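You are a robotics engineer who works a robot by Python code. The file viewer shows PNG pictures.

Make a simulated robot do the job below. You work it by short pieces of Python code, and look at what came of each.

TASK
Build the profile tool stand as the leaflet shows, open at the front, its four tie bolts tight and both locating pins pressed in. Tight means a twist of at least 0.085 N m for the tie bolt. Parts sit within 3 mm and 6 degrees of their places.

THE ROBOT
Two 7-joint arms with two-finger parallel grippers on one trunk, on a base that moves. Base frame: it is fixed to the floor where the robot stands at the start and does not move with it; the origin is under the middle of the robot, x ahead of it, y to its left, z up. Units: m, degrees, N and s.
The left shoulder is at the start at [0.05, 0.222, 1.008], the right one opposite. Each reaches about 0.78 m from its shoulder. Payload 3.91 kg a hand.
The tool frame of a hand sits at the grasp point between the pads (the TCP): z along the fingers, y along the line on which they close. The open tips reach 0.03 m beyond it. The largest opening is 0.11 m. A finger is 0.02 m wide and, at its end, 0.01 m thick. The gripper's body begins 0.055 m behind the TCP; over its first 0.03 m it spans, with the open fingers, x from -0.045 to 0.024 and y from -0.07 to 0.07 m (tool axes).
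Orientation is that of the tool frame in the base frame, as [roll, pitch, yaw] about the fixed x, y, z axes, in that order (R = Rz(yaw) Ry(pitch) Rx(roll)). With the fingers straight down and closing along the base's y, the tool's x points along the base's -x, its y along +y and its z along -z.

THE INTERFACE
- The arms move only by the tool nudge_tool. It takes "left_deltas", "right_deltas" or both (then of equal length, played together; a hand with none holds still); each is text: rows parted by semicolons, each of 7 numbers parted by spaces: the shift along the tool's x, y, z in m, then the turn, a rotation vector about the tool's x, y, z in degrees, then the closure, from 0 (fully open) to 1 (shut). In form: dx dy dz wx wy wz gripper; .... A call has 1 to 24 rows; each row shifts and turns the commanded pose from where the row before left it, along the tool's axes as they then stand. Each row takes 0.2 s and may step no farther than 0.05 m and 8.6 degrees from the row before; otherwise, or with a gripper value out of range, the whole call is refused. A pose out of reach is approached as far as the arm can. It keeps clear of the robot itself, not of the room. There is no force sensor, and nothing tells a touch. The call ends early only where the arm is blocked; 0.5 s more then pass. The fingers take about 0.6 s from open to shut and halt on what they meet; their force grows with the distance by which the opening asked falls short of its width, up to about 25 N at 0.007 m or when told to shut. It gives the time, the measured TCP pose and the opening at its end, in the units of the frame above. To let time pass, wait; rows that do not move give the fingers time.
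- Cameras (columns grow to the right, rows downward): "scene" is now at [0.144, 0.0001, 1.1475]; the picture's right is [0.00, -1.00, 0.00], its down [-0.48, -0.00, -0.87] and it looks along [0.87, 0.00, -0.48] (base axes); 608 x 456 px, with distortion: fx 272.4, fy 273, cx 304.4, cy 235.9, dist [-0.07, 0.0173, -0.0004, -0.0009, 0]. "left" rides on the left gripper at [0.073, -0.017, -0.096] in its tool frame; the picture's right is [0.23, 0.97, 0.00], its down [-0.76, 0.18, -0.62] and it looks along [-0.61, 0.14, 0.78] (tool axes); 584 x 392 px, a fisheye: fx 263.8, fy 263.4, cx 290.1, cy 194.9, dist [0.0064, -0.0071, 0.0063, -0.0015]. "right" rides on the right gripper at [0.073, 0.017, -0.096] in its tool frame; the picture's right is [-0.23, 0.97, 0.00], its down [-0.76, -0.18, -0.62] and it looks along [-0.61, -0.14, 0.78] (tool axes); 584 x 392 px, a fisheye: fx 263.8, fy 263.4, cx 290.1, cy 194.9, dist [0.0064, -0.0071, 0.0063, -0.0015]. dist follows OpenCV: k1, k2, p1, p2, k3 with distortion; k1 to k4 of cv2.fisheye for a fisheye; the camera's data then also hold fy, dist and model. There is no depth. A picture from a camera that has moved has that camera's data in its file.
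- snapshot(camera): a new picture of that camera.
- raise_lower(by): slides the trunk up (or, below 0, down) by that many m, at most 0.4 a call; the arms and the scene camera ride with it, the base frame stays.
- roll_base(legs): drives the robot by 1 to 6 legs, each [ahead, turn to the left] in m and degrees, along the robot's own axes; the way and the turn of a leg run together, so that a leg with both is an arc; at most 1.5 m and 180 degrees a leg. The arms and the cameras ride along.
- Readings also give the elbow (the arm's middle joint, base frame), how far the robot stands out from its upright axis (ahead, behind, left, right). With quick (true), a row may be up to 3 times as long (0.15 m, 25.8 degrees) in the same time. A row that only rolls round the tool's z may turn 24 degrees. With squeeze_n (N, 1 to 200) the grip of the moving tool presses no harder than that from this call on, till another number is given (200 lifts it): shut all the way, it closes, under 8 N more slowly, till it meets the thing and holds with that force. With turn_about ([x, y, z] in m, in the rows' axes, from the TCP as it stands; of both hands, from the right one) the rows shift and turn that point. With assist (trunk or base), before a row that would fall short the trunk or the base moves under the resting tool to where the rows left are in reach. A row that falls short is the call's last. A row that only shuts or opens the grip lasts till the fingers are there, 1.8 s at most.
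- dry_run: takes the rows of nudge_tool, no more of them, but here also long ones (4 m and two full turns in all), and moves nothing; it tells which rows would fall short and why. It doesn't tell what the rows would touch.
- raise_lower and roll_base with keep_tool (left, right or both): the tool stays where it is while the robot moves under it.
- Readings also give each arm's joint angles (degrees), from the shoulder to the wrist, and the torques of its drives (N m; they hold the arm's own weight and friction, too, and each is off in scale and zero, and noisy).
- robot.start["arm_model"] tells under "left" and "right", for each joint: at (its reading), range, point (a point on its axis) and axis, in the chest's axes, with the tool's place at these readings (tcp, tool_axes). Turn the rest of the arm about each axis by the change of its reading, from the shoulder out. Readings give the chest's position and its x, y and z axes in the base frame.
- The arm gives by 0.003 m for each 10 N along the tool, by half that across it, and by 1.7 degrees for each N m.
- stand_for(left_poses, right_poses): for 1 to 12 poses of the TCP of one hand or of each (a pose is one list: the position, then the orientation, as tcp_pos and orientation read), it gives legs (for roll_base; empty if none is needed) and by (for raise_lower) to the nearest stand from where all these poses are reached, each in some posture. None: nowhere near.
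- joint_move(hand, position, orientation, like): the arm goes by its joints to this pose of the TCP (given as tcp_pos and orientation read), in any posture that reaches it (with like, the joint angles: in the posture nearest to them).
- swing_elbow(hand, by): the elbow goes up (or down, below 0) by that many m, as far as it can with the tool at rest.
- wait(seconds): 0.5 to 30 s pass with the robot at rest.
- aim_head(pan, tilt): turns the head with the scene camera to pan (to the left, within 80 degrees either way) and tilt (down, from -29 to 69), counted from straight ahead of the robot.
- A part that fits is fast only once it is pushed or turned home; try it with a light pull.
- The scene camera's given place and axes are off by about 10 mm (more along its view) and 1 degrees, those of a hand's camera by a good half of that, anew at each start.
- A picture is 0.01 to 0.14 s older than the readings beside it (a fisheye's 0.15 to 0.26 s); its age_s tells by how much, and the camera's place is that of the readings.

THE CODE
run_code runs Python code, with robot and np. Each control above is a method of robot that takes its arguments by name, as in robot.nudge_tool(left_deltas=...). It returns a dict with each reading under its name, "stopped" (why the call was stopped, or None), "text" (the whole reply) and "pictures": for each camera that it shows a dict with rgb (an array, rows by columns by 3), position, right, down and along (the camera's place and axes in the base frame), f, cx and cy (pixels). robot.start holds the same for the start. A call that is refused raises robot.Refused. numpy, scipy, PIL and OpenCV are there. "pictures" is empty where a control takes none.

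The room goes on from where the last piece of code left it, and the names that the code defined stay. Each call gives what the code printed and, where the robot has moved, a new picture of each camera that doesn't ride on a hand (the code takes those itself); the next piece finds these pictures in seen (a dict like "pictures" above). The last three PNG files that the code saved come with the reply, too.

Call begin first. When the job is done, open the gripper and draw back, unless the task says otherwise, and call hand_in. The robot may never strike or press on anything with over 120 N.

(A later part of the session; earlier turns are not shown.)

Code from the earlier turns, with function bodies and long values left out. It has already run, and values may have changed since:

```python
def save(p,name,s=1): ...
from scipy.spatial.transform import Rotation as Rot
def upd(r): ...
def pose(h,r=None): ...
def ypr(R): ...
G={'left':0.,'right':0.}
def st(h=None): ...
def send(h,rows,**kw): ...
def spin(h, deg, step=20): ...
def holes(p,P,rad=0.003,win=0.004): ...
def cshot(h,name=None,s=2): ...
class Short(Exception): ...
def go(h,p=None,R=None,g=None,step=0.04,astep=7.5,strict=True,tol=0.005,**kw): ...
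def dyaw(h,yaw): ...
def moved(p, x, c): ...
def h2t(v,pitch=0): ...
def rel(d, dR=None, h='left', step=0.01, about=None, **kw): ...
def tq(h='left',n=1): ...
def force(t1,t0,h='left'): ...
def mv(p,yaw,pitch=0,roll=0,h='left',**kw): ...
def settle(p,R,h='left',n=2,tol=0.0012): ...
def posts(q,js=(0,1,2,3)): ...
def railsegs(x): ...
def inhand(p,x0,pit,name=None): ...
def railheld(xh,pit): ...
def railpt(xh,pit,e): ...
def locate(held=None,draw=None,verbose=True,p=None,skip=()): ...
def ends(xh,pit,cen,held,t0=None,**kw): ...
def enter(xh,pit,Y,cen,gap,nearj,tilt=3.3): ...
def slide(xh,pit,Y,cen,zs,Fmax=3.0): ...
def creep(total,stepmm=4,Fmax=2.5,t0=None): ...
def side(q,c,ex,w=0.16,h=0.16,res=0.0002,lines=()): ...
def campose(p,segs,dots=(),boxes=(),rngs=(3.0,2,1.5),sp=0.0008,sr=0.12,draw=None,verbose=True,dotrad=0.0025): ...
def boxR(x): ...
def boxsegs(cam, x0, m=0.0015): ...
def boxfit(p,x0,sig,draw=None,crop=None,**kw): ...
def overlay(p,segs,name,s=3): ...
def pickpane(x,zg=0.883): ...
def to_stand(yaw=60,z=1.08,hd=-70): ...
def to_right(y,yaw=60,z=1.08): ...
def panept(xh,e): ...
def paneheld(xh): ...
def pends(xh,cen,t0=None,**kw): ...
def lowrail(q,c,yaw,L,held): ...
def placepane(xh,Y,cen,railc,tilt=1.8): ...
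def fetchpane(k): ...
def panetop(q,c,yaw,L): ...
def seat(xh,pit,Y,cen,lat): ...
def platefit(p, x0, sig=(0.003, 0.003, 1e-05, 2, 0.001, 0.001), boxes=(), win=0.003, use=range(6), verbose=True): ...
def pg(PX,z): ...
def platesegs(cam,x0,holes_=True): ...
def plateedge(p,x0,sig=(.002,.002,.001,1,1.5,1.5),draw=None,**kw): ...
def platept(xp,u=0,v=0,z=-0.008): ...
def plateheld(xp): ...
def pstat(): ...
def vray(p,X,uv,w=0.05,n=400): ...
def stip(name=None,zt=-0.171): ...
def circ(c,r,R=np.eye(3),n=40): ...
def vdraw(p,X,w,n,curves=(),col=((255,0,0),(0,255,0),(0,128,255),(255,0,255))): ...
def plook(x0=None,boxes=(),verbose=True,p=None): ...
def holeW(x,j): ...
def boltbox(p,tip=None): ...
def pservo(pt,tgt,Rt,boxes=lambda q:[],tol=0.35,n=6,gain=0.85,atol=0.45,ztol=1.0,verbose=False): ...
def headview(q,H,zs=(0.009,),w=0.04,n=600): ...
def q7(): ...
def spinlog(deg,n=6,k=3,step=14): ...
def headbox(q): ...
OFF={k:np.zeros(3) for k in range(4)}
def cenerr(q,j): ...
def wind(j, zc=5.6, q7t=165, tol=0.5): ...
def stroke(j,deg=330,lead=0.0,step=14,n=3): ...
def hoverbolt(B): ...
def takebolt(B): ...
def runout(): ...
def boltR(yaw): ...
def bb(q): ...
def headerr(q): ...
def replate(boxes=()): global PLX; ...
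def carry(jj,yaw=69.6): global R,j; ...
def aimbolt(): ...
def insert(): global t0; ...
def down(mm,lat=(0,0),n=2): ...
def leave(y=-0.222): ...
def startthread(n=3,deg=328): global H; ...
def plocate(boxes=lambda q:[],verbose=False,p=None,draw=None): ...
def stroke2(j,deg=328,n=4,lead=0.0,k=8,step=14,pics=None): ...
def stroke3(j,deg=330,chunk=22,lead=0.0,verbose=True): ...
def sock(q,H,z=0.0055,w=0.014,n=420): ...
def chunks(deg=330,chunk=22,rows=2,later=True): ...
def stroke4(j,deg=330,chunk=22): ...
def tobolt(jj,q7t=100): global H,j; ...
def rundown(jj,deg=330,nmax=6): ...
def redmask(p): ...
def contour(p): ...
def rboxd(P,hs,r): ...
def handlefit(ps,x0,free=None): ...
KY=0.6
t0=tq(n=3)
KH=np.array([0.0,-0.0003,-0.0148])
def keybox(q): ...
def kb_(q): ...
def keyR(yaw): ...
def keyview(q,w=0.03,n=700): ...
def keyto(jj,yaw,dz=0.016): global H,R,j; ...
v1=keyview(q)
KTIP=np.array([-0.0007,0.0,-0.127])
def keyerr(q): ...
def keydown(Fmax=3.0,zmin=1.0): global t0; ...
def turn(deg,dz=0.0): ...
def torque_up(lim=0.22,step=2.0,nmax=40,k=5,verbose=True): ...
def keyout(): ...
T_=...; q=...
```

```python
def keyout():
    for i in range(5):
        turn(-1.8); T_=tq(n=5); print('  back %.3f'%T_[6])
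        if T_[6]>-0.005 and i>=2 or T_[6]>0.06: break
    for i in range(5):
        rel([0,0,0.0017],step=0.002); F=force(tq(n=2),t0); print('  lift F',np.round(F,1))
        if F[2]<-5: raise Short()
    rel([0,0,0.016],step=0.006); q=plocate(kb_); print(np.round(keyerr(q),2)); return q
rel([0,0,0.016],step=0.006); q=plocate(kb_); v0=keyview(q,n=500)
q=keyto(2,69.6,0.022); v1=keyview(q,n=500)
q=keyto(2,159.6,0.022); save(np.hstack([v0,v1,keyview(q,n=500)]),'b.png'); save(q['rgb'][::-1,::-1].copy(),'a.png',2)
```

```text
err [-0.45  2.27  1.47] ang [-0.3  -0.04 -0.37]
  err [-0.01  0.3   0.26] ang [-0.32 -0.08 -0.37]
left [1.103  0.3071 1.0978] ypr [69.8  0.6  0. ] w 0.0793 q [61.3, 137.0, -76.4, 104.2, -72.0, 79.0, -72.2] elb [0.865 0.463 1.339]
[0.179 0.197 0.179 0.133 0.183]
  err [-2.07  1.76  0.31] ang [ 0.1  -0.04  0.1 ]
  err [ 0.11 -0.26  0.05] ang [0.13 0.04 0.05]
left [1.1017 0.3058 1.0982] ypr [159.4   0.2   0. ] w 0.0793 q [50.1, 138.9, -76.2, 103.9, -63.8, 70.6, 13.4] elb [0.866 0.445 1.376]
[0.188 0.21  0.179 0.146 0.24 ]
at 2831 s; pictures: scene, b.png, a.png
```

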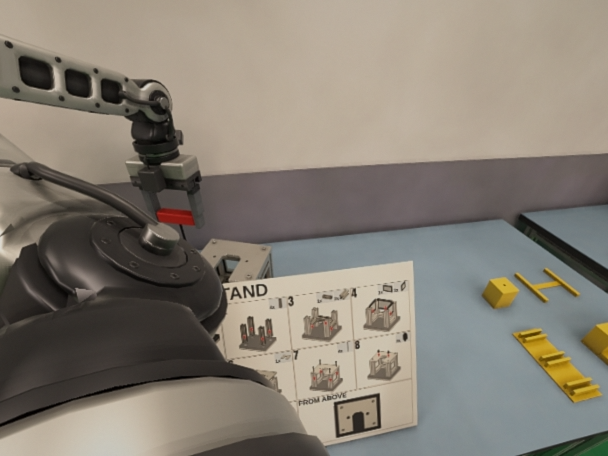

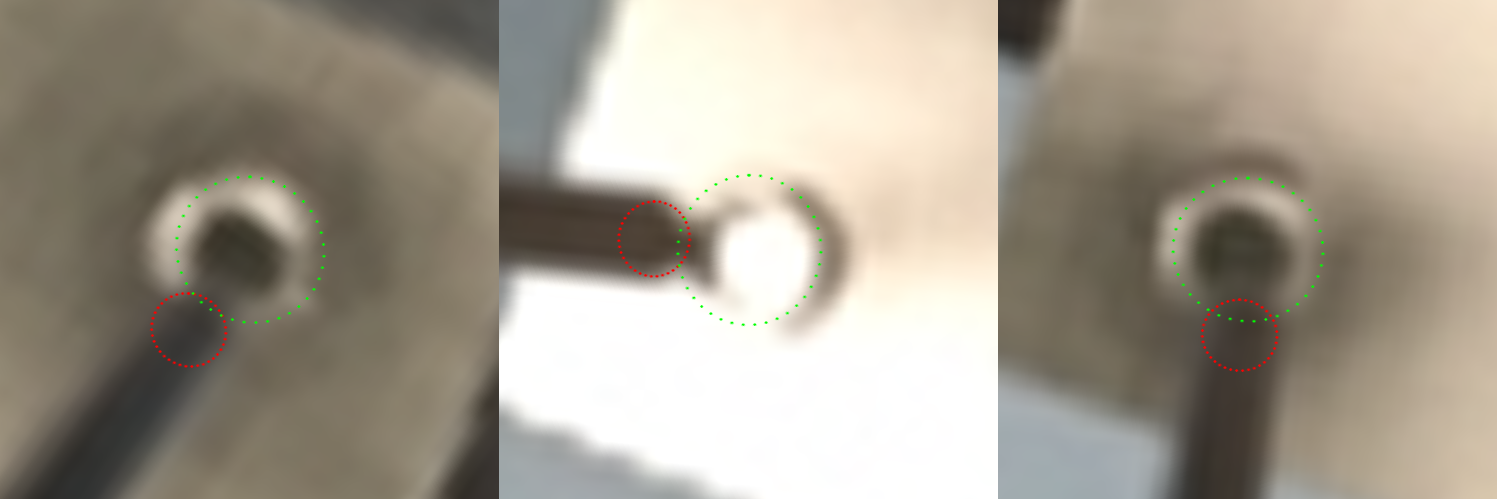

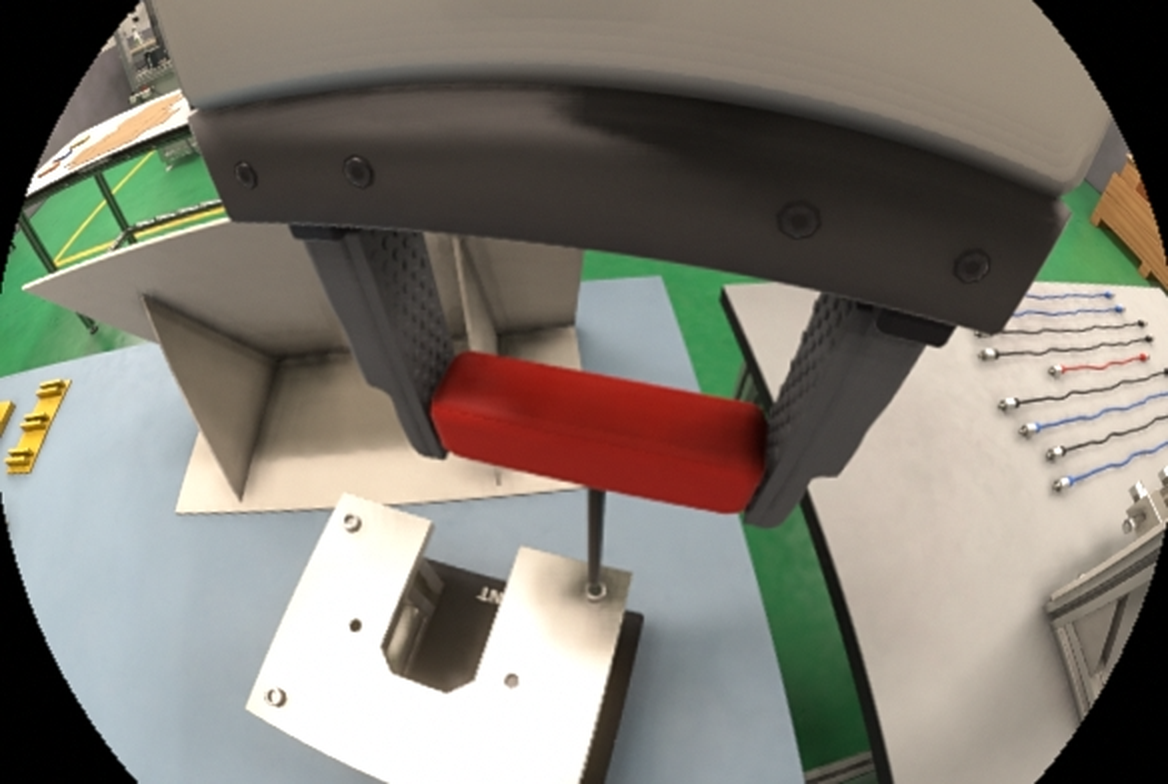

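```python
print(robot.start['arm_model']['left']['range'])
OFF[2]=np.array([0.0001,0.0003,0]); q,e,F=keydown(); v0=keyview(q,n=500)
if F[2]>3: o,q=torque_up(lim=0.19,nmax=45)
save(np.hstack([v0,keyview(q,n=500)]),'b.png'); st('left')
```

```text
[[-66.0, 170.0], [-23.0, 147.0], [-147.0, 147.0], [2.0, 144.0], [-164.0, 164.0], [-115.0, 115.0], [-172.0, 172.0]]
  err [ 0.17 -0.52 13.34] ang [0.09 0.03 0.09]
  err [1.5  0.43 1.96] ang [0.09 0.02 0.09]
  err [-0.2   0.02  0.05] ang [ 0.06 -0.01  0.08]
F [-0.2 -0.2  0. ] tip [-0.18 -0.03  7.37]
F [-0.3 -0.   1.1] tip [-0.06 -0.07  6.78]
F [-0.1  0.   0.4] tip [-0.01 -0.07  6.48]
F [-0.2  1.   1.2] tip [-0.27 -0.35  5.2 ]
F [0.  1.2 3. ] tip [-0.24  0.19  4.88]
q7 12.5 yaw(plate) 157.9 yaw 157.7 first -0.03 mean 0.002 F [0.3 1.4 1.4] tip [-0.36 -0.2   4.21]
q7 11.0 yaw(plate) 155.9 yaw 155.7 first -0.02 mean 0.032 F [0.3 1.5 1.7] tip [-0.35 -0.16  4.45]
q7 8.8 yaw(plate) 153.9 yaw 153.6 first 0.00 mean 0.030 F [0.2 1.3 0.9] tip [-0.25 -0.18  4.22]
q7 6.7 yaw(plate) 151.7 yaw 151.6 first 0.03 mean 0.028 F [0.1 1.4 4.4] tip [-0.31 -0.06  4.14]
q7 5.0 yaw(plate) 149.8 yaw 149.7 first -0.05 mean -0.004 F [0.3 1.5 4.3] tip [-0.37 -0.05  4.1 ]
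q7 2.8 yaw(plate) 147.7 yaw 147.6 first -0.01 mean 0.030 F [0.  1.3 2.1] tip [-0.33 -0.1   4.21]
q7 1.2 yaw(plate) 145.7 yaw 145.6 first -0.05 mean 0.010 F [0.2 1.6 4.6] tip [-0.34  0.03  4.25]
q7 -1.2 yaw(plate) 143.6 yaw 143.4 first 0.00 mean 0.006 F [0.1 1.4 1.8] tip [-0.27 -0.09  4.23]
q7 -2.3 yaw(plate) 142.1 yaw 142.0 first -0.06 mean 0.048 F [0.3 1.8 2.3] tip [-0.28 -0.14  4.41]
q7 -4.5 yaw(plate) 139.7 yaw 139.6 first 0.14 mean 0.014 F [0.2 1.8 5.2] tip [-0.15 -0.05  4.46]
q7 -6.2 yaw(plate) 137.8 yaw 137.7 first 0.07 mean 0.018 F [0.1 1.7 1.7] tip [-0.27 -0.08  4.54]
q7 -8.5 yaw(plate) 135.8 yaw 135.6 first -0.01 mean 0.032 F [0.2 1.6 1.8] tip [-0.27 -0.16  4.73]
q7 -10.1 yaw(plate) 133.8 yaw 133.7 first 0.01 mean 0.014 F [0.3 1.8 2. ] tip [-0.25 -0.17  4.39]
q7 -12.3 yaw(plate) 131.8 yaw 131.7 first -0.02 mean 0.052 F [-0.   1.5  2. ] tip [-0.36 -0.28  4.74]
q7 -13.6 yaw(plate) 129.8 yaw 129.6 first -0.06 mean 0.008 F [0.1 1.8 3.2] tip [-0.35 -0.43  4.89]
q7 -15.8 yaw(plate) 127.9 yaw 127.7 first -0.03 mean -0.004 F [0.1 2.  1.6] tip [-0.39 -0.37  4.63]
q7 -17.4 yaw(plate) 125.9 yaw 125.7 first 0.00 mean 0.006 F [0.2 2.  3.2] tip [-0.39 -0.46  4.86]
q7 -19.5 yaw(plate) 123.9 yaw 123.7 first -0.02 mean 0.038 F [1.8 2.  6.4] tip [-0.45 -0.29  4.67]
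q7 -21.2 yaw(plate) 121.9 yaw 121.6 first -0.04 mean 0.016 F [1.3 1.8 3.5] tip [-0.52 -0.28  4.91]
q7 -23.4 yaw(plate) 119.9 yaw 119.7 first 0.05 mean 0.036 F [0.3 2.  3.2] tip [-0.6  -0.32  4.62]
q7 -25.2 yaw(plate) 117.9 yaw 117.7 first 0.00 mean 0.010 F [0.1 1.5 1.3] tip [-0.61 -0.15  3.58]
q7 -27.5 yaw(plate) 116.0 yaw 115.7 first 0.02 mean 0.010 F [0.2 1.9 2.3] tip [-0.65 -0.21  3.37]
q7 -29.1 yaw(plate) 114.0 yaw 113.7 first 0.00 mean 0.022 F [0.1 2.3 2.3] tip [-0.59 -0.21  3.28]
q7 -31.4 yaw(plate) 111.9 yaw 111.7 first 0.00 mean 0.034 F [-0.1  2.1  0.6] tip [-0.52 -0.2   3.93]
q7 -33.1 yaw(plate) 109.9 yaw 109.7 first -0.01 mean 0.026 F [0.8 1.5 2.8] tip [-0.4  -0.15  3.92]
q7 -35.3 yaw(plate) 107.9 yaw 107.6 first -0.12 mean 0.024 F [0.1 2.3 3. ] tip [-0.21 -0.14  3.84]
q7 -36.9 yaw(plate) 105.9 yaw 105.8 first -0.03 mean -0.032 F [0.2 2.4 3.4] tip [-0.28 -0.18  3.88]
q7 -38.9 yaw(plate) 103.9 yaw 103.7 first -0.02 mean -0.090 F [0.2 2.6 3.2] tip [-0.16 -0.2   3.88]
q7 -40.8 yaw(plate) 102.1 yaw 101.8 first -0.30 mean -0.178 F [1.4 2.3 0.8] tip [-0.16 -0.25  4.1 ]
q7 -42.1 yaw(plate) 100.4 yaw 100.2 first -0.34 mean -0.206 F [1.6 2.2 0.5] tip [-0.18 -0.35  4.23]
left [1.102  0.3072 1.0807] ypr [100.2   0.3  -0.7] w 0.0793 q [58.3, 137.1, -79.5, 105.5, -71.2, 72.7, -42.1] elb [0.868 0.458 1.35 ]
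at 2956 s; pictures: scene, b.png
```

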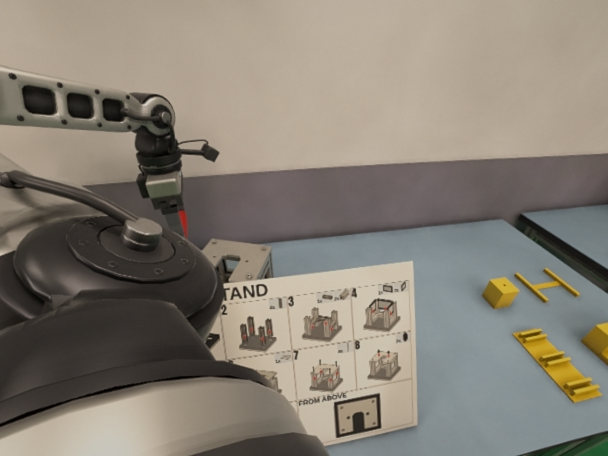

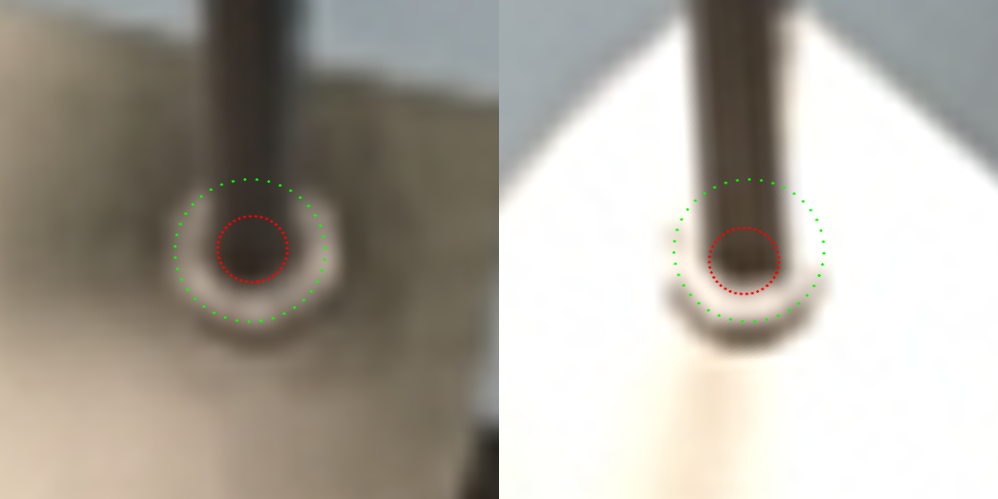

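```python
print('hold %.3f'%tq(n=12)[6])
q=keyout(); v0=keyview(q,n=500)
q=keyto(3,69.6,0.022); v1=keyview(q,n=500)
q=keyto(3,159.6,0.022); save(np.hstack([v0,v1,keyview(q,n=500)]),'b.png'); save(q['rgb'][::-1,::-1].copy(),'a.png',2)
```

```text
hold -0.202
  back -0.076
  back -0.008
  back 0.014
  lift F [ 0.8  0.8 -0.2]
  lift F [-0.1  0.6  2.2]
  lift F [-0.1  0.8  1.5]
  lift F [0.1 0.9 2.3]
  lift F [-0.2  0.7  2. ]
[-0.31 -1.11 28.45]
  err [-0.05 -0.77  1.33] ang [0.33 0.08 0.02]
  err [-1.07 -0.67 -0.17] ang [ 0.25  0.09 -0.03]
  err [ 0.57 -0.25  0.44] ang [ 0.25  0.06 -0.  ]
  err [-0.19 -0.3   0.04] ang [ 0.23  0.06 -0.02]
left [1.0554 0.1852 1.0977] ypr [69.6  0.1 -0.3] w 0.0793 q [55.3, 127.1, -64.0, 117.8, -73.6, 78.3, -46.9] elb [0.911 0.43  1.34 ]
[0.171 0.192 0.144 0.097 0.147]
  err [ 1.06 -0.11  2.57] ang [ 0.21  0.3  -0.53]
  err [ 0.23 -0.    0.03] ang [ 0.19 -0.19 -0.03]
left [1.0555 0.185  1.0986] ypr [159.5   0.4   0.1] w 0.0793 q [43.4, 130.7, -59.6, 116.6, -66.8, 71.3, 39.4] elb [0.905 0.415 1.374]
[0.182 0.199 0.146 0.111 0.203]
at 2992 s; pictures: scene, b.png, a.png
```

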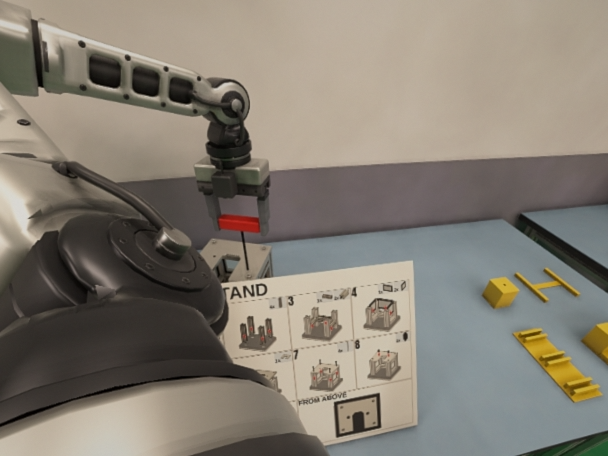

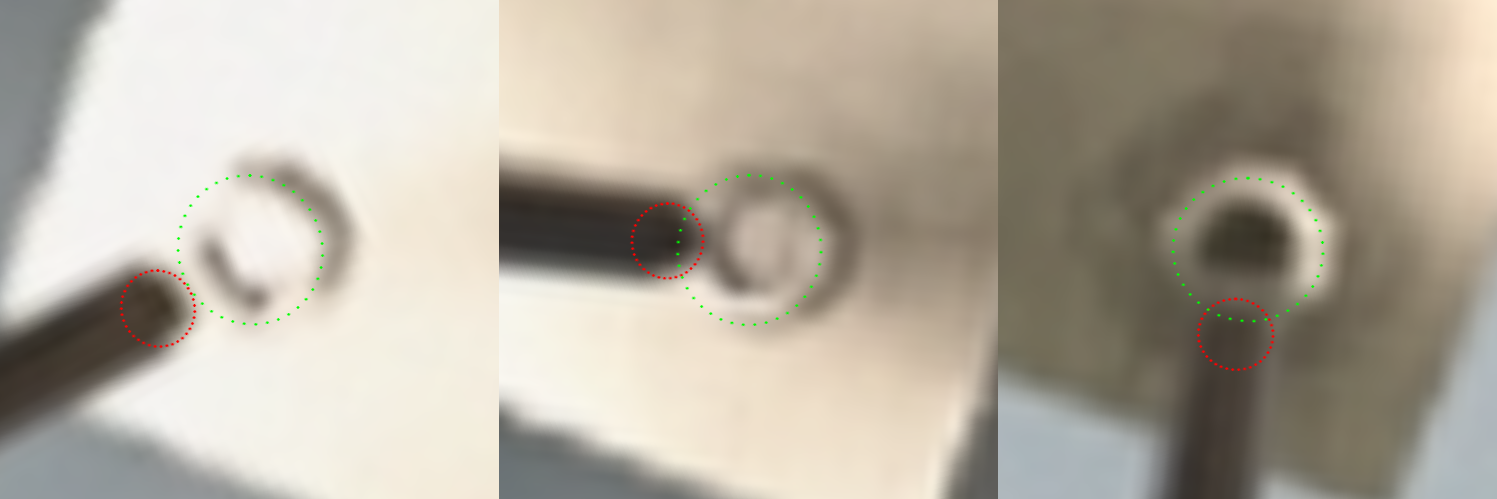

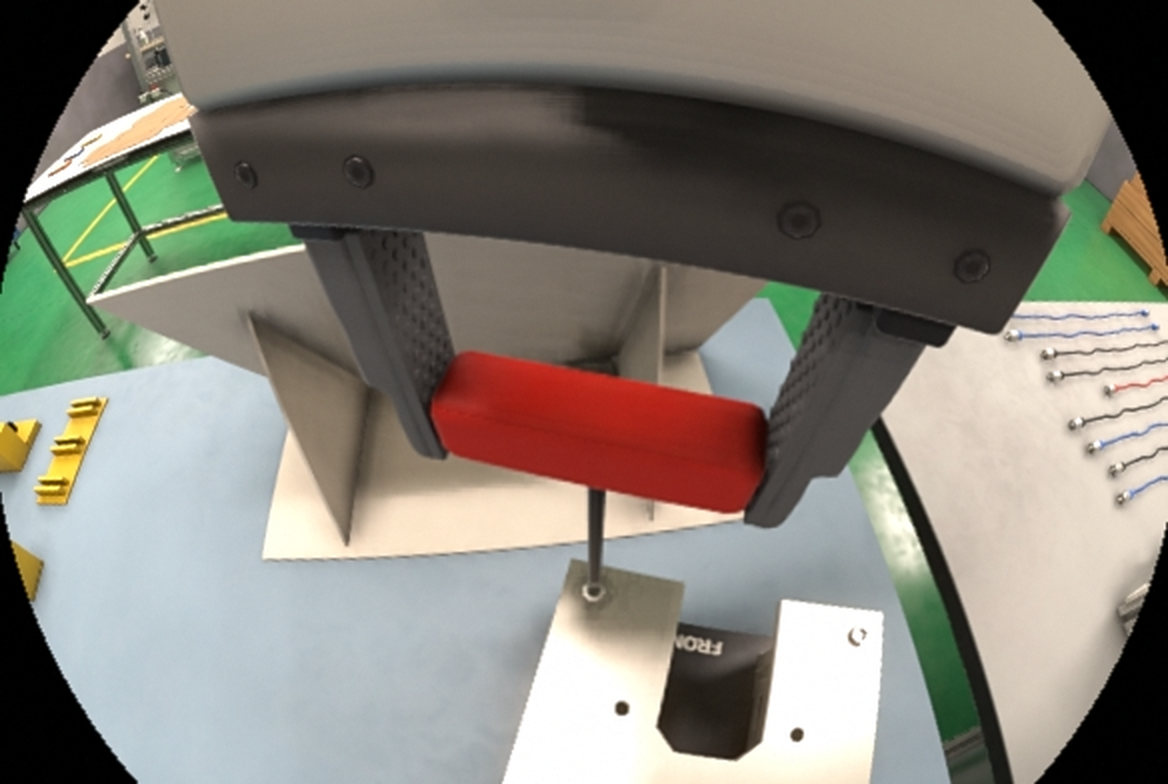

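```python
OFF[3]=np.array([0.0006,-0.0001,0]); q,e,F=keydown(Fmax=3.5); v0=keyview(q,n=500)
if F[2]>3: o,q=torque_up(lim=0.19,nmax=50,k=4)
print('hold %.3f'%tq(n=12)[6])
save(np.hstack([v0,keyview(q,n=500)]),'b.png'); st('left')
```

```text
err [-0.16  0.1  13.54] ang [ 0.17 -0.19 -0.05]
  err [0.16 0.44 1.09] ang [ 0.16 -0.23 -0.05]
  err [0.11 0.22 1.36] ang [ 0.14 -0.23 -0.05]
  err [-1.01 -0.56  0.14] ang [ 0.17 -0.21 -0.06]
  err [ 0.18  0.22 -0.08] ang [ 0.12 -0.23 -0.06]
F [-0.1  0.1  0.9] tip [0.31 0.29 7.97]
F [ 0.2 -0.  -0.4] tip [0.37 0.32 6.84]
F [-0.1 -0.1 -0.2] tip [0.38 0.25 5.58]
F [-0.2 -0.7  2.1] tip [ 0.24 -0.11  5.02]
F [ 0.1 -0.4  3.8] tip [ 0.23 -0.11  5.02]
q7 38.1 yaw(plate) 157.7 yaw 157.5 first 0.02 mean 0.025 F [0.  0.1 7.2] tip [ 0.22 -0.12  5.  ]
q7 36.3 yaw(plate) 155.7 yaw 155.4 first -0.01 mean -0.007 F [0.2 0.3 6.8] tip [ 0.26 -0.17  5.03]
q7 34.4 yaw(plate) 153.8 yaw 153.6 first 0.11 mean 0.013 F [ 0.2 -0.1  7.4] tip [ 0.27 -0.21  4.87]
q7 32.6 yaw(plate) 151.8 yaw 151.7 first 0.04 mean 0.002 F [0.1 0.2 6.8] tip [ 0.34 -0.22  4.94]
q7 30.7 yaw(plate) 149.8 yaw 149.6 first -0.08 mean 0.017 F [0.1 0.4 7.1] tip [ 0.28 -0.16  4.83]
q7 28.1 yaw(plate) 147.4 yaw 147.2 first 0.00 mean 0.025 F [0.2 0.2 7.1] tip [ 0.25 -0.1   4.67]
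q7 26.3 yaw(plate) 145.4 yaw 145.3 first 0.00 mean 0.015 F [0.2 0.3 7.4] tip [ 0.18 -0.12  4.56]
q7 24.5 yaw(plate) 143.4 yaw 143.2 first 0.12 mean 0.030 F [0.3 0.2 7.1] tip [ 0.26 -0.03  4.53]
q7 22.8 yaw(plate) 141.4 yaw 141.2 first 0.05 mean 0.030 F [0.  0.2 7.5] tip [ 0.31 -0.2   4.61]
q7 20.8 yaw(plate) 139.6 yaw 139.5 first 0.02 mean 0.028 F [-0.3 -0.8  6.4] tip [ 0.26 -0.22  4.83]
q7 18.8 yaw(plate) 137.4 yaw 137.3 first 0.04 mean 0.028 F [-0.1 -0.5  6.4] tip [ 0.23 -0.2   4.7 ]
q7 16.6 yaw(plate) 135.4 yaw 135.3 first -0.07 mean 0.040 F [ 0.1 -1.   4.5] tip [ 0.27 -0.21  3.22]
q7 15.0 yaw(plate) 133.4 yaw 133.3 first 0.07 mean 0.030 F [-0.  -1.   0.8] tip [ 0.22 -0.44  3.41]
q7 13.0 yaw(plate) 131.5 yaw 131.3 first -0.02 mean 0.053 F [0.5 0.1 1.1] tip [ 0.25 -0.45  3.1 ]
q7 11.4 yaw(plate) 129.4 yaw 129.3 first 0.02 mean 0.023 F [-0.  -0.9  1.1] tip [ 0.21 -0.32  2.9 ]
q7 9.0 yaw(plate) 127.4 yaw 127.3 first 0.08 mean 0.013 F [ 0.1 -1.2  0.5] tip [ 0.18 -0.27  3.65]
q7 7.8 yaw(plate) 125.4 yaw 125.3 first 0.00 mean 0.012 F [ 0.2 -1.1  1.6] tip [ 0.16 -0.33  3.61]
q7 5.5 yaw(plate) 123.4 yaw 123.3 first 0.01 mean 0.030 F [ 0.  -1.3  2. ] tip [ 0.08 -0.38  3.44]
q7 3.8 yaw(plate) 121.4 yaw 121.2 first -0.03 mean 0.025 F [ 0.1 -1.   1.6] tip [ 0.03 -0.38  3.47]
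q7 1.7 yaw(plate) 119.4 yaw 119.3 first 0.01 mean -0.025 F [ 0.1 -1.  -2. ] tip [-0.01 -0.39  3.77]
q7 -0.3 yaw(plate) 117.5 yaw 117.3 first -0.07 mean 0.000 F [ 0.2 -0.8  1.7] tip [-0.08 -0.45  3.97]
q7 -2.2 yaw(plate) 115.6 yaw 115.5 first -0.22 mean -0.130 F [-0.1 -1.   1.9] tip [ 0.   -0.43  3.85]
q7 -4.1 yaw(plate) 113.7 yaw 113.5 first -0.28 mean -0.203 F [ 0.1 -1.   1.8] tip [-0.02 -0.32  3.68]
hold -0.172
left [1.0561 0.1857 1.0783] ypr [113.5   0.2   0.2] w 0.0793 q [49.1, 127.7, -64.6, 117.5, -72.1, 72.0, -4.1] elb [0.913 0.421 1.354]
at 3087 s; pictures: scene, b.png
```

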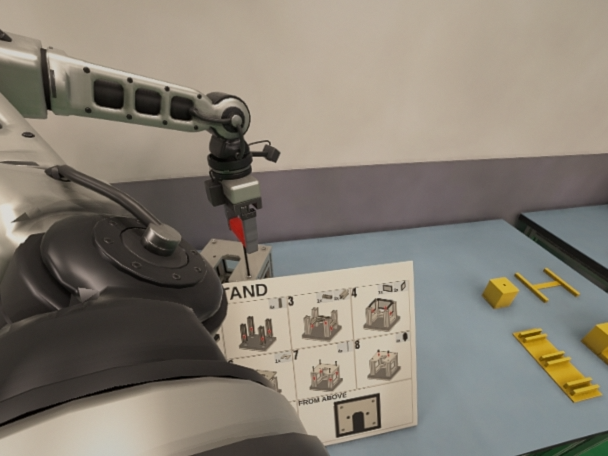

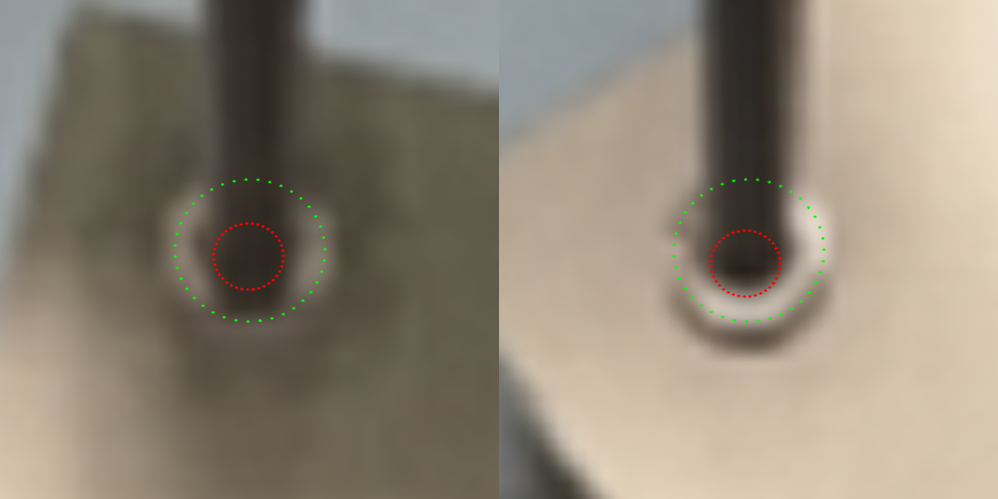

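```python
o,q=torque_up(lim=0.24,nmax=3,k=8)
q=keyout(); v0=keyview(q,n=500)
q=keyto(0,69.6,0.022); v1=keyview(q,n=500)
q=keyto(0,159.6,0.022); save(np.hstack([v0,v1,keyview(q,n=500)]),'b.png'); save(q['rgb'][::-1,::-1].copy(),'a.png',2)
```

```text
q7 -5.9 yaw(plate) 111.6 yaw 111.4 first -0.28 mean -0.190 F [0.2 0.7 2.2] tip [-0.02 -0.22  3.75]
q7 -8.1 yaw(plate) 109.3 yaw 109.3 first -0.38 mean -0.204 F [0.2 0.7 2.1] tip [-0.09 -0.16  3.76]
q7 -10.1 yaw(plate) 107.4 yaw 107.3 first -0.28 mean -0.224 F [0.3 0.7 2.2] tip [-0.11 -0.05  3.76]
  back -0.072
  back -0.028
  back -0.008
  back -0.020
  back 0.006
  lift F [-0.2  0.4  2. ]
  lift F [0.2 0.4 1.5]
  lift F [-0.1  0.6  1.9]
  lift F [0.3 0.5 1. ]
  lift F [0.2 0.8 1.9]
[ 0.08 -0.58 28.4 ]
  err [1.16 0.78 1.07] ang [-0.07  0.05 -0.25]
  err [ 1.04 -0.14  0.89] ang [-0.12  0.04 -0.27]
  err [0.06 0.06 0.46] ang [-0.08  0.   -0.31]
left [1.1964 0.2706 1.0979] ypr [69.9  0.3 -0.3] w 0.0793 q [54.4, 118.7, -68.4, 79.2, -72.4, 83.0, -77.6] elb [0.944 0.408 1.316]
[0.152 0.198 0.258 0.213 0.263]
  err [-1.55  3.1  -0.31] ang [0.19 0.   0.09]
  err [0.91 0.11 0.39] ang [ 0.03 -0.04  0.13]
  err [-0.42  0.09 -0.43] ang [ 0.15 -0.06  0.13]
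left [1.1949 0.2701 1.0988] ypr [159.5   0.3   0.1] w 0.0793 q [45.1, 120.4, -66.3, 78.4, -65.5, 79.0, 9.8] elb [0.943 0.398 1.337]
[0.161 0.212 0.26  0.231 0.326]
at 3138 s; pictures: scene, b.png, a.png
```

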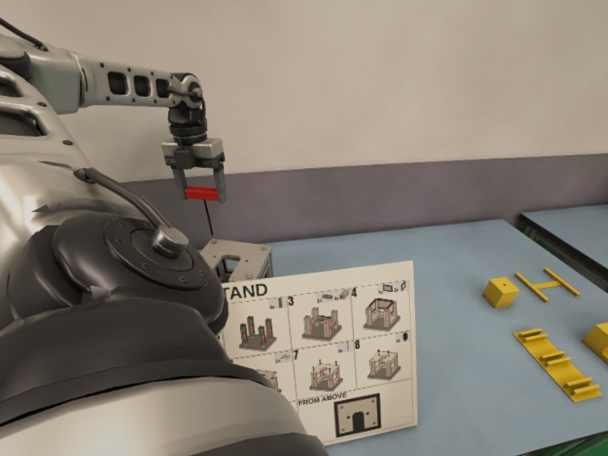

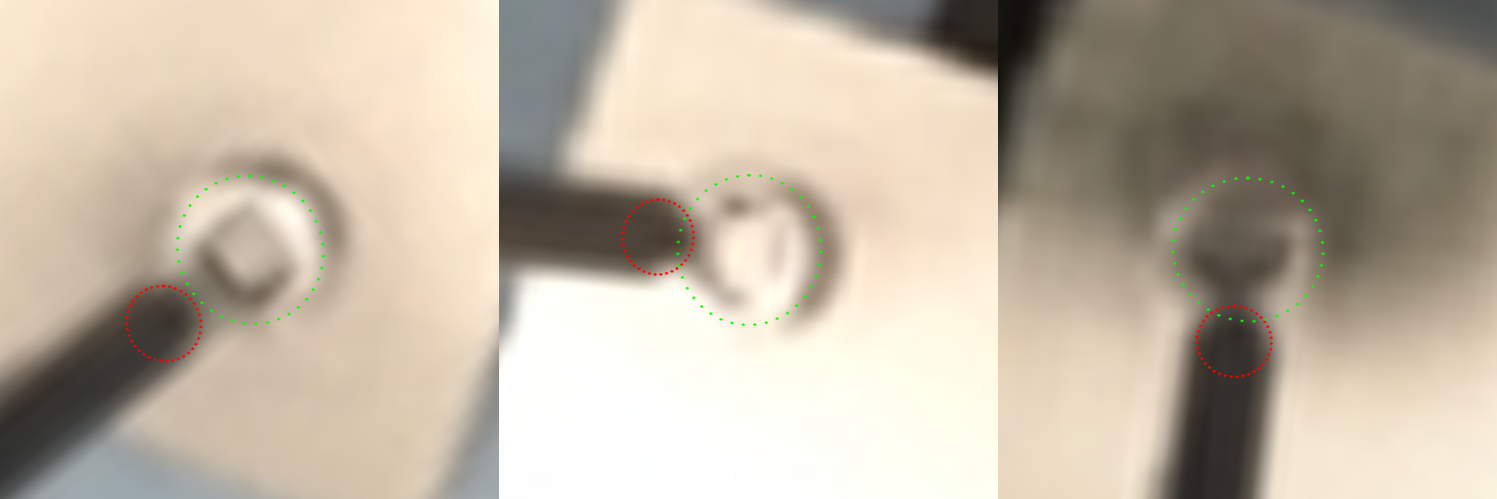

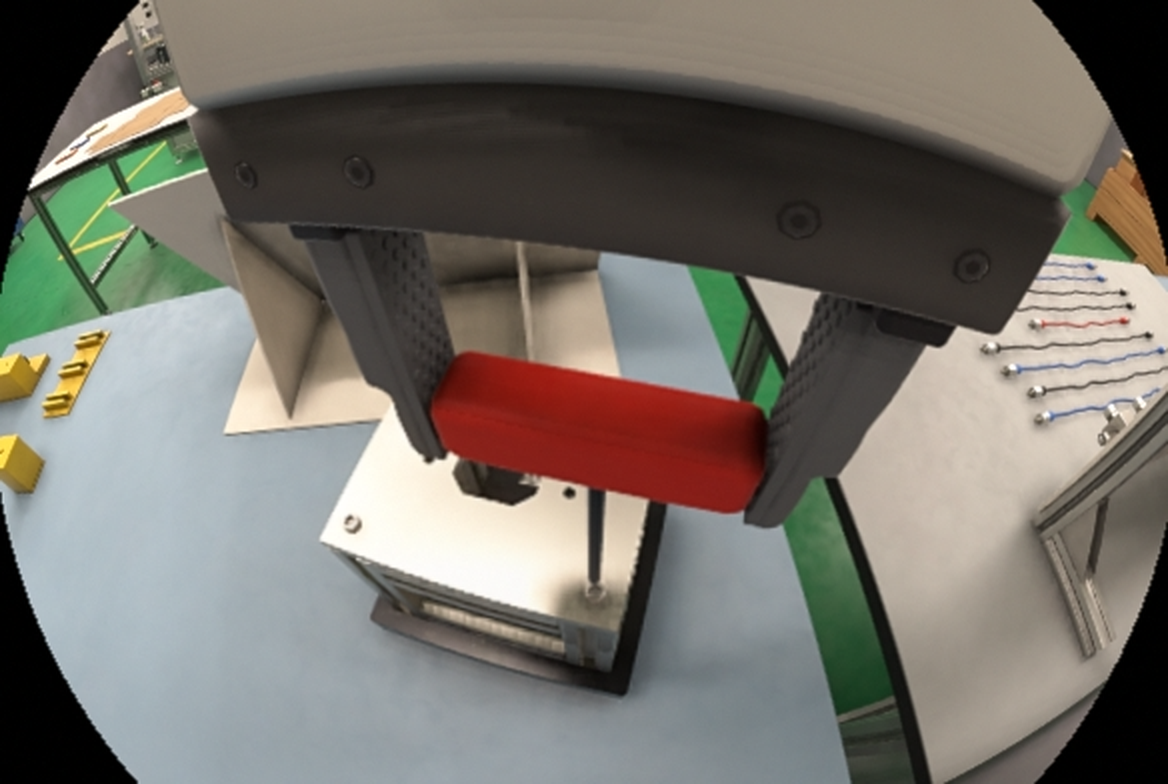

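```python
OFF[0]=np.array([0.0005,0.0003,0]); q,e,F=keydown(Fmax=3.5); v0=keyview(q,n=500)
if F[2]>3:
    o,q=torque_up(lim=0.19,nmax=50,k=4); o,q=torque_up(lim=0.23,nmax=3,k=8)
print('hold %.3f'%tq(n=12)[6])
save(np.hstack([v0,keyview(q,n=500)]),'b.png'); st('left')
```

```text
err [-1.2  -0.9  12.04] ang [ 0.1  -0.06  0.12]
  err [0.8  0.06 3.16] ang [ 0.15 -0.1   0.09]
  err [ 0.7  -0.43  0.89] ang [ 0.12 -0.07  0.05]
  err [0.4  1.18 0.62] ang [ 0.15 -0.05  0.14]
  err [-0.19 -0.25  0.11] ang [ 0.1  -0.02  0.09]
F [-0.2 -0.   0.1] tip [-1.38 -0.28  6.92]
F [-0.3 -0.1  0.7] tip [-1.89 -0.89  5.19]
F [-0.1  0.   0.5] tip [-1.81 -0.8   4.1 ]
F [-0.2  0.2  1.1] tip [-1.79 -0.84  3.73]
F [-0.5 -0.1  6.1] tip [-1.06 -0.2   4.71]
q7 8.3 yaw(plate) 157.6 yaw 157.7 first 0.00 mean 0.038 F [0.1 0.1 5.8] tip [-0.48 -0.05  3.11]
q7 6.4 yaw(plate) 155.4 yaw 155.4 first 0.02 mean 0.025 F [1.7 1.3 1.6] tip [-0.57  0.15  3.08]
q7 4.6 yaw(plate) 153.5 yaw 153.6 first 0.10 mean 0.042 F [1.6 1.4 2. ] tip [-0.61  0.11  1.8 ]
q7 2.0 yaw(plate) 151.4 yaw 151.5 first 0.00 mean 0.007 F [ 0.5  0.8 -0.4] tip [-0.55  0.12  2.35]
q7 0.3 yaw(plate) 149.4 yaw 149.5 first 0.04 mean 0.007 F [0.6 0.6 1.8] tip [-0.57  0.05  2.57]
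q7 -2.2 yaw(plate) 147.2 yaw 147.2 first 0.00 mean 0.043 F [0.7 0.5 1.4] tip [-0.59 -0.02  2.34]
q7 -3.7 yaw(plate) 145.3 yaw 145.3 first -0.05 mean 0.013 F [1.8 1.2 2.2] tip [-0.86  0.18  2.1 ]
q7 -5.4 yaw(plate) 143.5 yaw 143.6 first 0.01 mean 0.033 F [ 1.1  1.9 -0.6] tip [-0.54  0.17  2.96]
q7 -7.5 yaw(plate) 141.4 yaw 141.5 first 0.01 mean 0.015 F [1.7 1.3 1.5] tip [-0.44  0.3   2.57]
q7 -9.1 yaw(plate) 139.5 yaw 139.5 first 0.07 mean 0.010 F [2.3 1.9 1.8] tip [-0.14  0.44  2.98]
q7 -11.5 yaw(plate) 137.6 yaw 137.6 first -0.04 mean -0.012 F [1.4 1.4 2.1] tip [-0.28  0.49  2.87]
q7 -13.5 yaw(plate) 135.5 yaw 135.6 first -0.25 mean -0.140 F [0.  2.  1.6] tip [-0.21  0.44  2.73]
q7 -14.8 yaw(plate) 133.8 yaw 133.8 first -0.18 mean -0.110 F [1.6 1.7 2.6] tip [-0.36  0.46  3.04]
q7 -17.2 yaw(plate) 131.7 yaw 131.7 first -0.24 mean -0.165 F [1.6 1.4 3.1] tip [-0.4   0.57  2.81]
q7 -18.8 yaw(plate) 130.0 yaw 129.9 first -0.26 mean -0.178 F [1.4 1.6 2.9] tip [-0.33  0.59  2.83]
q7 -21.4 yaw(plate) 127.8 yaw 127.8 first -0.26 mean -0.170 F [0.7 0.9 2.5] tip [-0.17  0.51  3.14]
q7 -23.2 yaw(plate) 125.4 yaw 125.4 first -0.29 mean -0.208 F [1.  0.3 3.2] tip [-0.2   0.57  3.15]
q7 -24.8 yaw(plate) 123.4 yaw 123.4 first -0.28 mean -0.228 F [1.5 2.2 4. ] tip [-0.25  0.57  3.01]
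q7 -26.6 yaw(plate) 121.5 yaw 121.7 first -0.26 mean -0.216 F [1.5 2.1 4. ] tip [-0.17  0.54  2.98]
q7 -28.8 yaw(plate) 119.4 yaw 119.5 first -0.31 mean -0.209 F [1.5 2.1 3.7] tip [-0.1   0.56  3.07]
hold -0.230
left [1.1966 0.2705 1.0798] ypr [119.5   0.4  -0.1] w 0.0793 q [51.0, 118.4, -70.8, 79.3, -69.7, 78.3, -28.8] elb [0.946 0.402 1.322]
at 3233 s; pictures: scene, b.png
```

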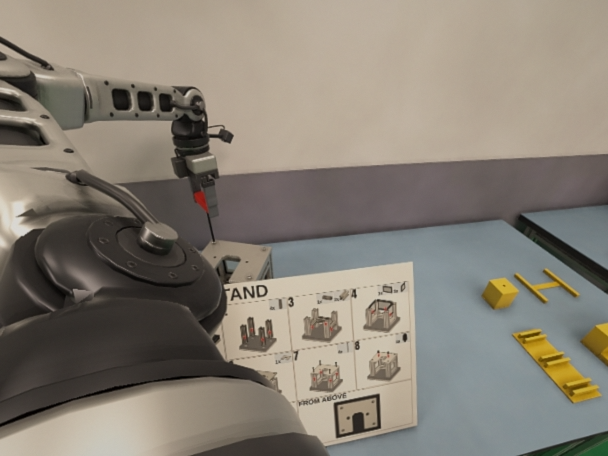

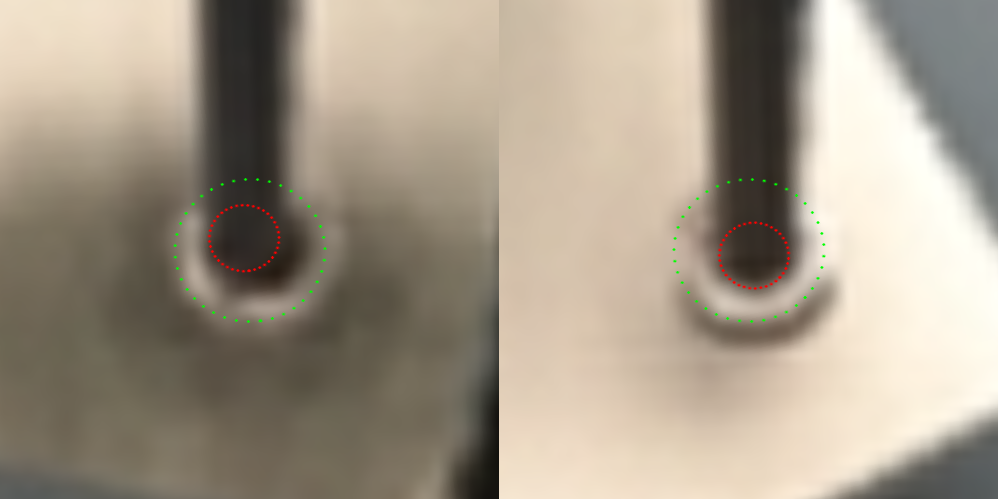

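```python
q=keyout(); rel([0,0,0.02],step=0.01); spin('left',dyaw('left',60))
to_right(-0.15,60,1.13); upd(robot.aim_head(pan=50,tilt=45))
R=keyR(KY); KE=np.array([1.0103,-0.4489,0.857])
t=KE+[0,0,0.03]-R@h2t(KTIP); mv([t[0],t[1],1.06],KY); go('left',t,R,step=0.012); settle(t,R)
p=cshot('left','a.png'); hh=holes(p,[KE],0.0028,0.005)[0]; print(hh); tw=p['tcp']+p['R']@h2t(KTIP); print(tw)
save(vdraw(p,KE,0.05,800,[circ(tw,0.0021),circ(hh[:3],0.003)]),'b.png')
```

```text
back -0.072
  back -0.016
  back -0.010
  back 0.008
  lift F [ 0.3  1.9 -0. ]
  lift F [-0.3  0.5  1.4]
  lift F [-0.   0.6  1. ]
  lift F [-0.2  0.5  1.1]
  lift F [0.  0.6 1. ]
[-0.96 -0.31 28.51]
base [  0.4925  -0.1436 -91.1   ] sweep clearance 0.106
left [ 1.0705 -0.376   1.1291] ypr [39.3 -0.3 -0. ] w 0.0793 q [52.6, 119.5, -55.8, 99.4, -72.5, 87.6, -64.7] elb [ 0.983 -0.099  1.324]
[ 1.0112 -0.448   0.857  59.9757]
[ 1.0095 -0.4485  0.8878]
at 3268 s; pictures: scene, a.png, b.png
```

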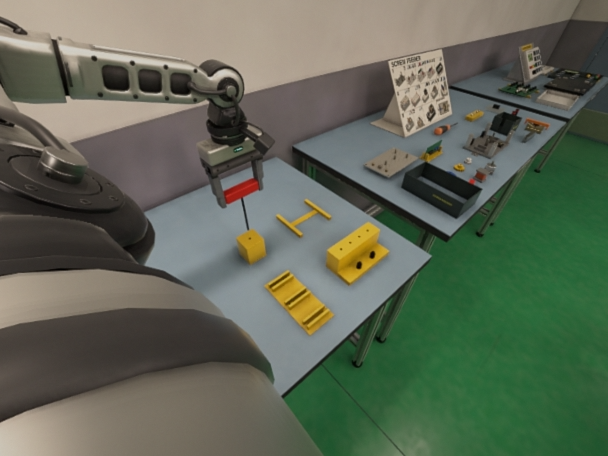

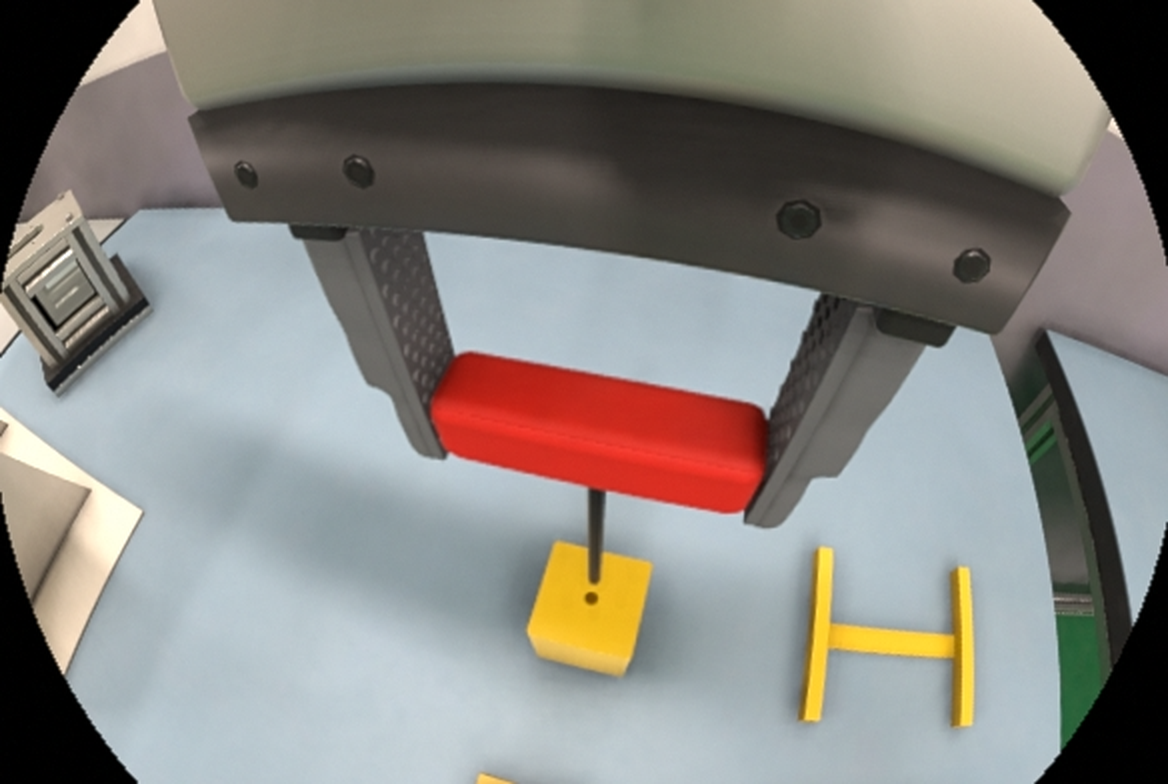

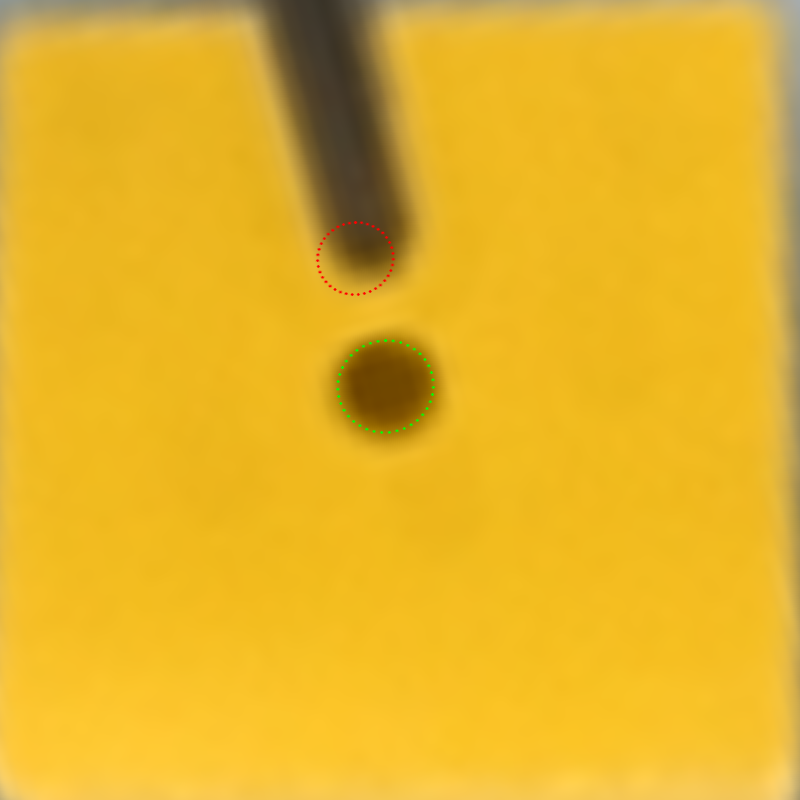

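```python
KTIP=np.array([0.0007,-0.0006,-0.127]); R=keyR(KY)
for i in range(5):
    p=cshot('left'); hh=holes(p,[KE],0.0028,0.004)[0]; tw=p['tcp']+p['R']@h2t(KTIP); e=(tw-hh[:3]-[0,0,0.022])*1000; print(np.round(e,2),hh[3])
    dR=R@p['R'].T; ang=np.degrees(Rot.from_matrix(dR).magnitude())
    if np.abs(e[:2]).max()<0.35 and ang<0.6: break
    rel(-e*0.85/1000,dR if ang>0.4 else None,about=h2t(KTIP))
KE=hh[:3].copy(); v0=vdraw(p,KE,0.04,600,[circ(tw,0.0021),circ(hh[:3],0.003)])
rel([0,0,-(0.022+e[2]/1000-0.003)],step=0.004); t0=tq(n=4)
p=cshot('left'); tw=p['tcp']+p['R']@h2t(KTIP); print(np.round((tw-KE)*1000,2)); v1=vdraw(p,KE,0.04,600,[circ(tw,0.0021),circ(KE,0.003)])
save(np.hstack([v0[:599],v1[:599]]),'b.png')
```

```text
[-0.65 -1.11  8.82] 62.649227142333984
[1.61 0.88 1.7 ] 53.58072280883789
[-0.01  0.37 -0.2 ] 45.83809280395508
[-0.53 -1.78  1.6 ] 46.20144271850586
[ 0.34  0.43 -0.7 ] 45.32616424560547
[-0.45 -0.84  2.9 ]
at 3277 s; pictures: scene, b.png
```

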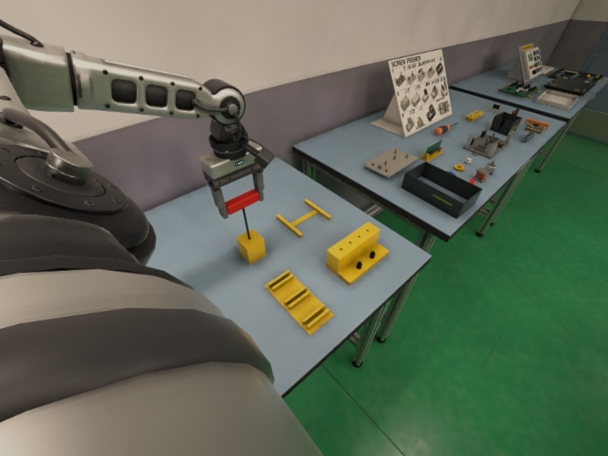

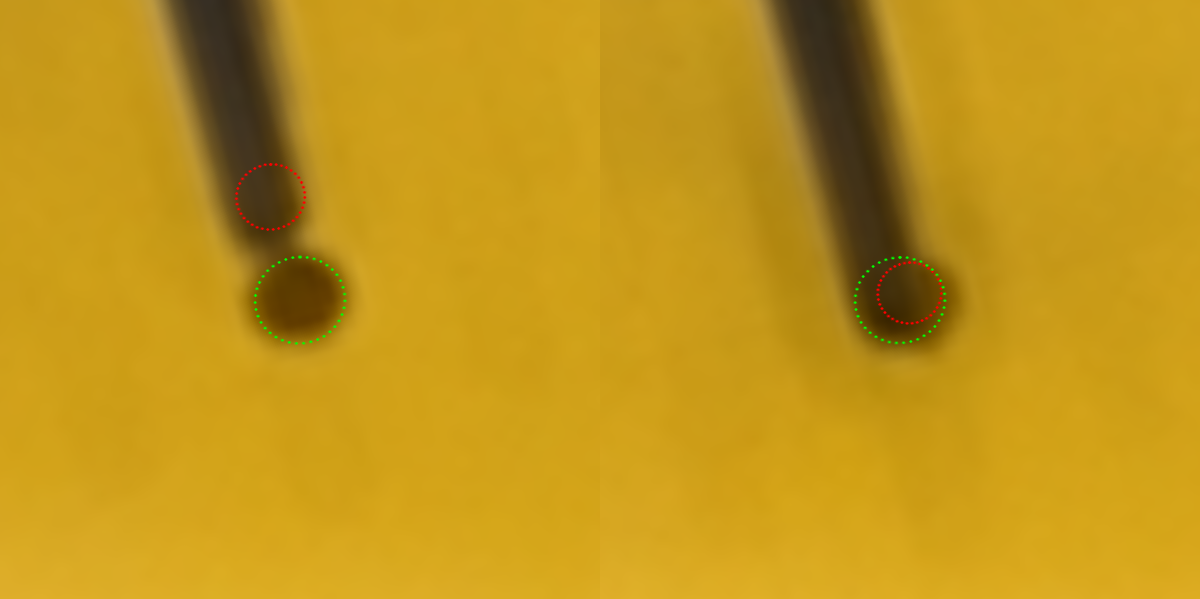

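```python
KTIP=np.array([-0.0007,0.0,-0.127])
def cons(p): return moved(p,np.zeros(6),None)
rel([0.0007,-0.0006,-0.001],step=0.002); ims=[]
for i in range(5):
    p=cons(cshot('left')); tw=p['tcp']+p['R']@h2t(KTIP); F=force(tq(n=2),t0); print(np.round((tw-KE)*1000,2),np.round(F,1))
    ims.append(vdraw(p,KE,0.024,360,[circ(tw,0.0021),circ(KE,0.003)])[:359,:359])
    if F[2]>2.5 or i==4: break
    rel([0,0,-0.002],step=0.002)
save(np.hstack(ims),'b.png')
```

```text
[-0.75  0.99  3.39] [ 0.  -0.   0.6]
[0.02 0.45 1.75] [-0.1  0.1  0.2]
[-0.27 -0.31 -1.23] [-0.1  0.   0.2]
[-0.75  0.82 -3.65] [-0.3  0.  -0.2]
[-0.06 -0.13 -5.09] [ 0.1 -0.   0.7]
at 3288 s; pictures: scene, b.png
```

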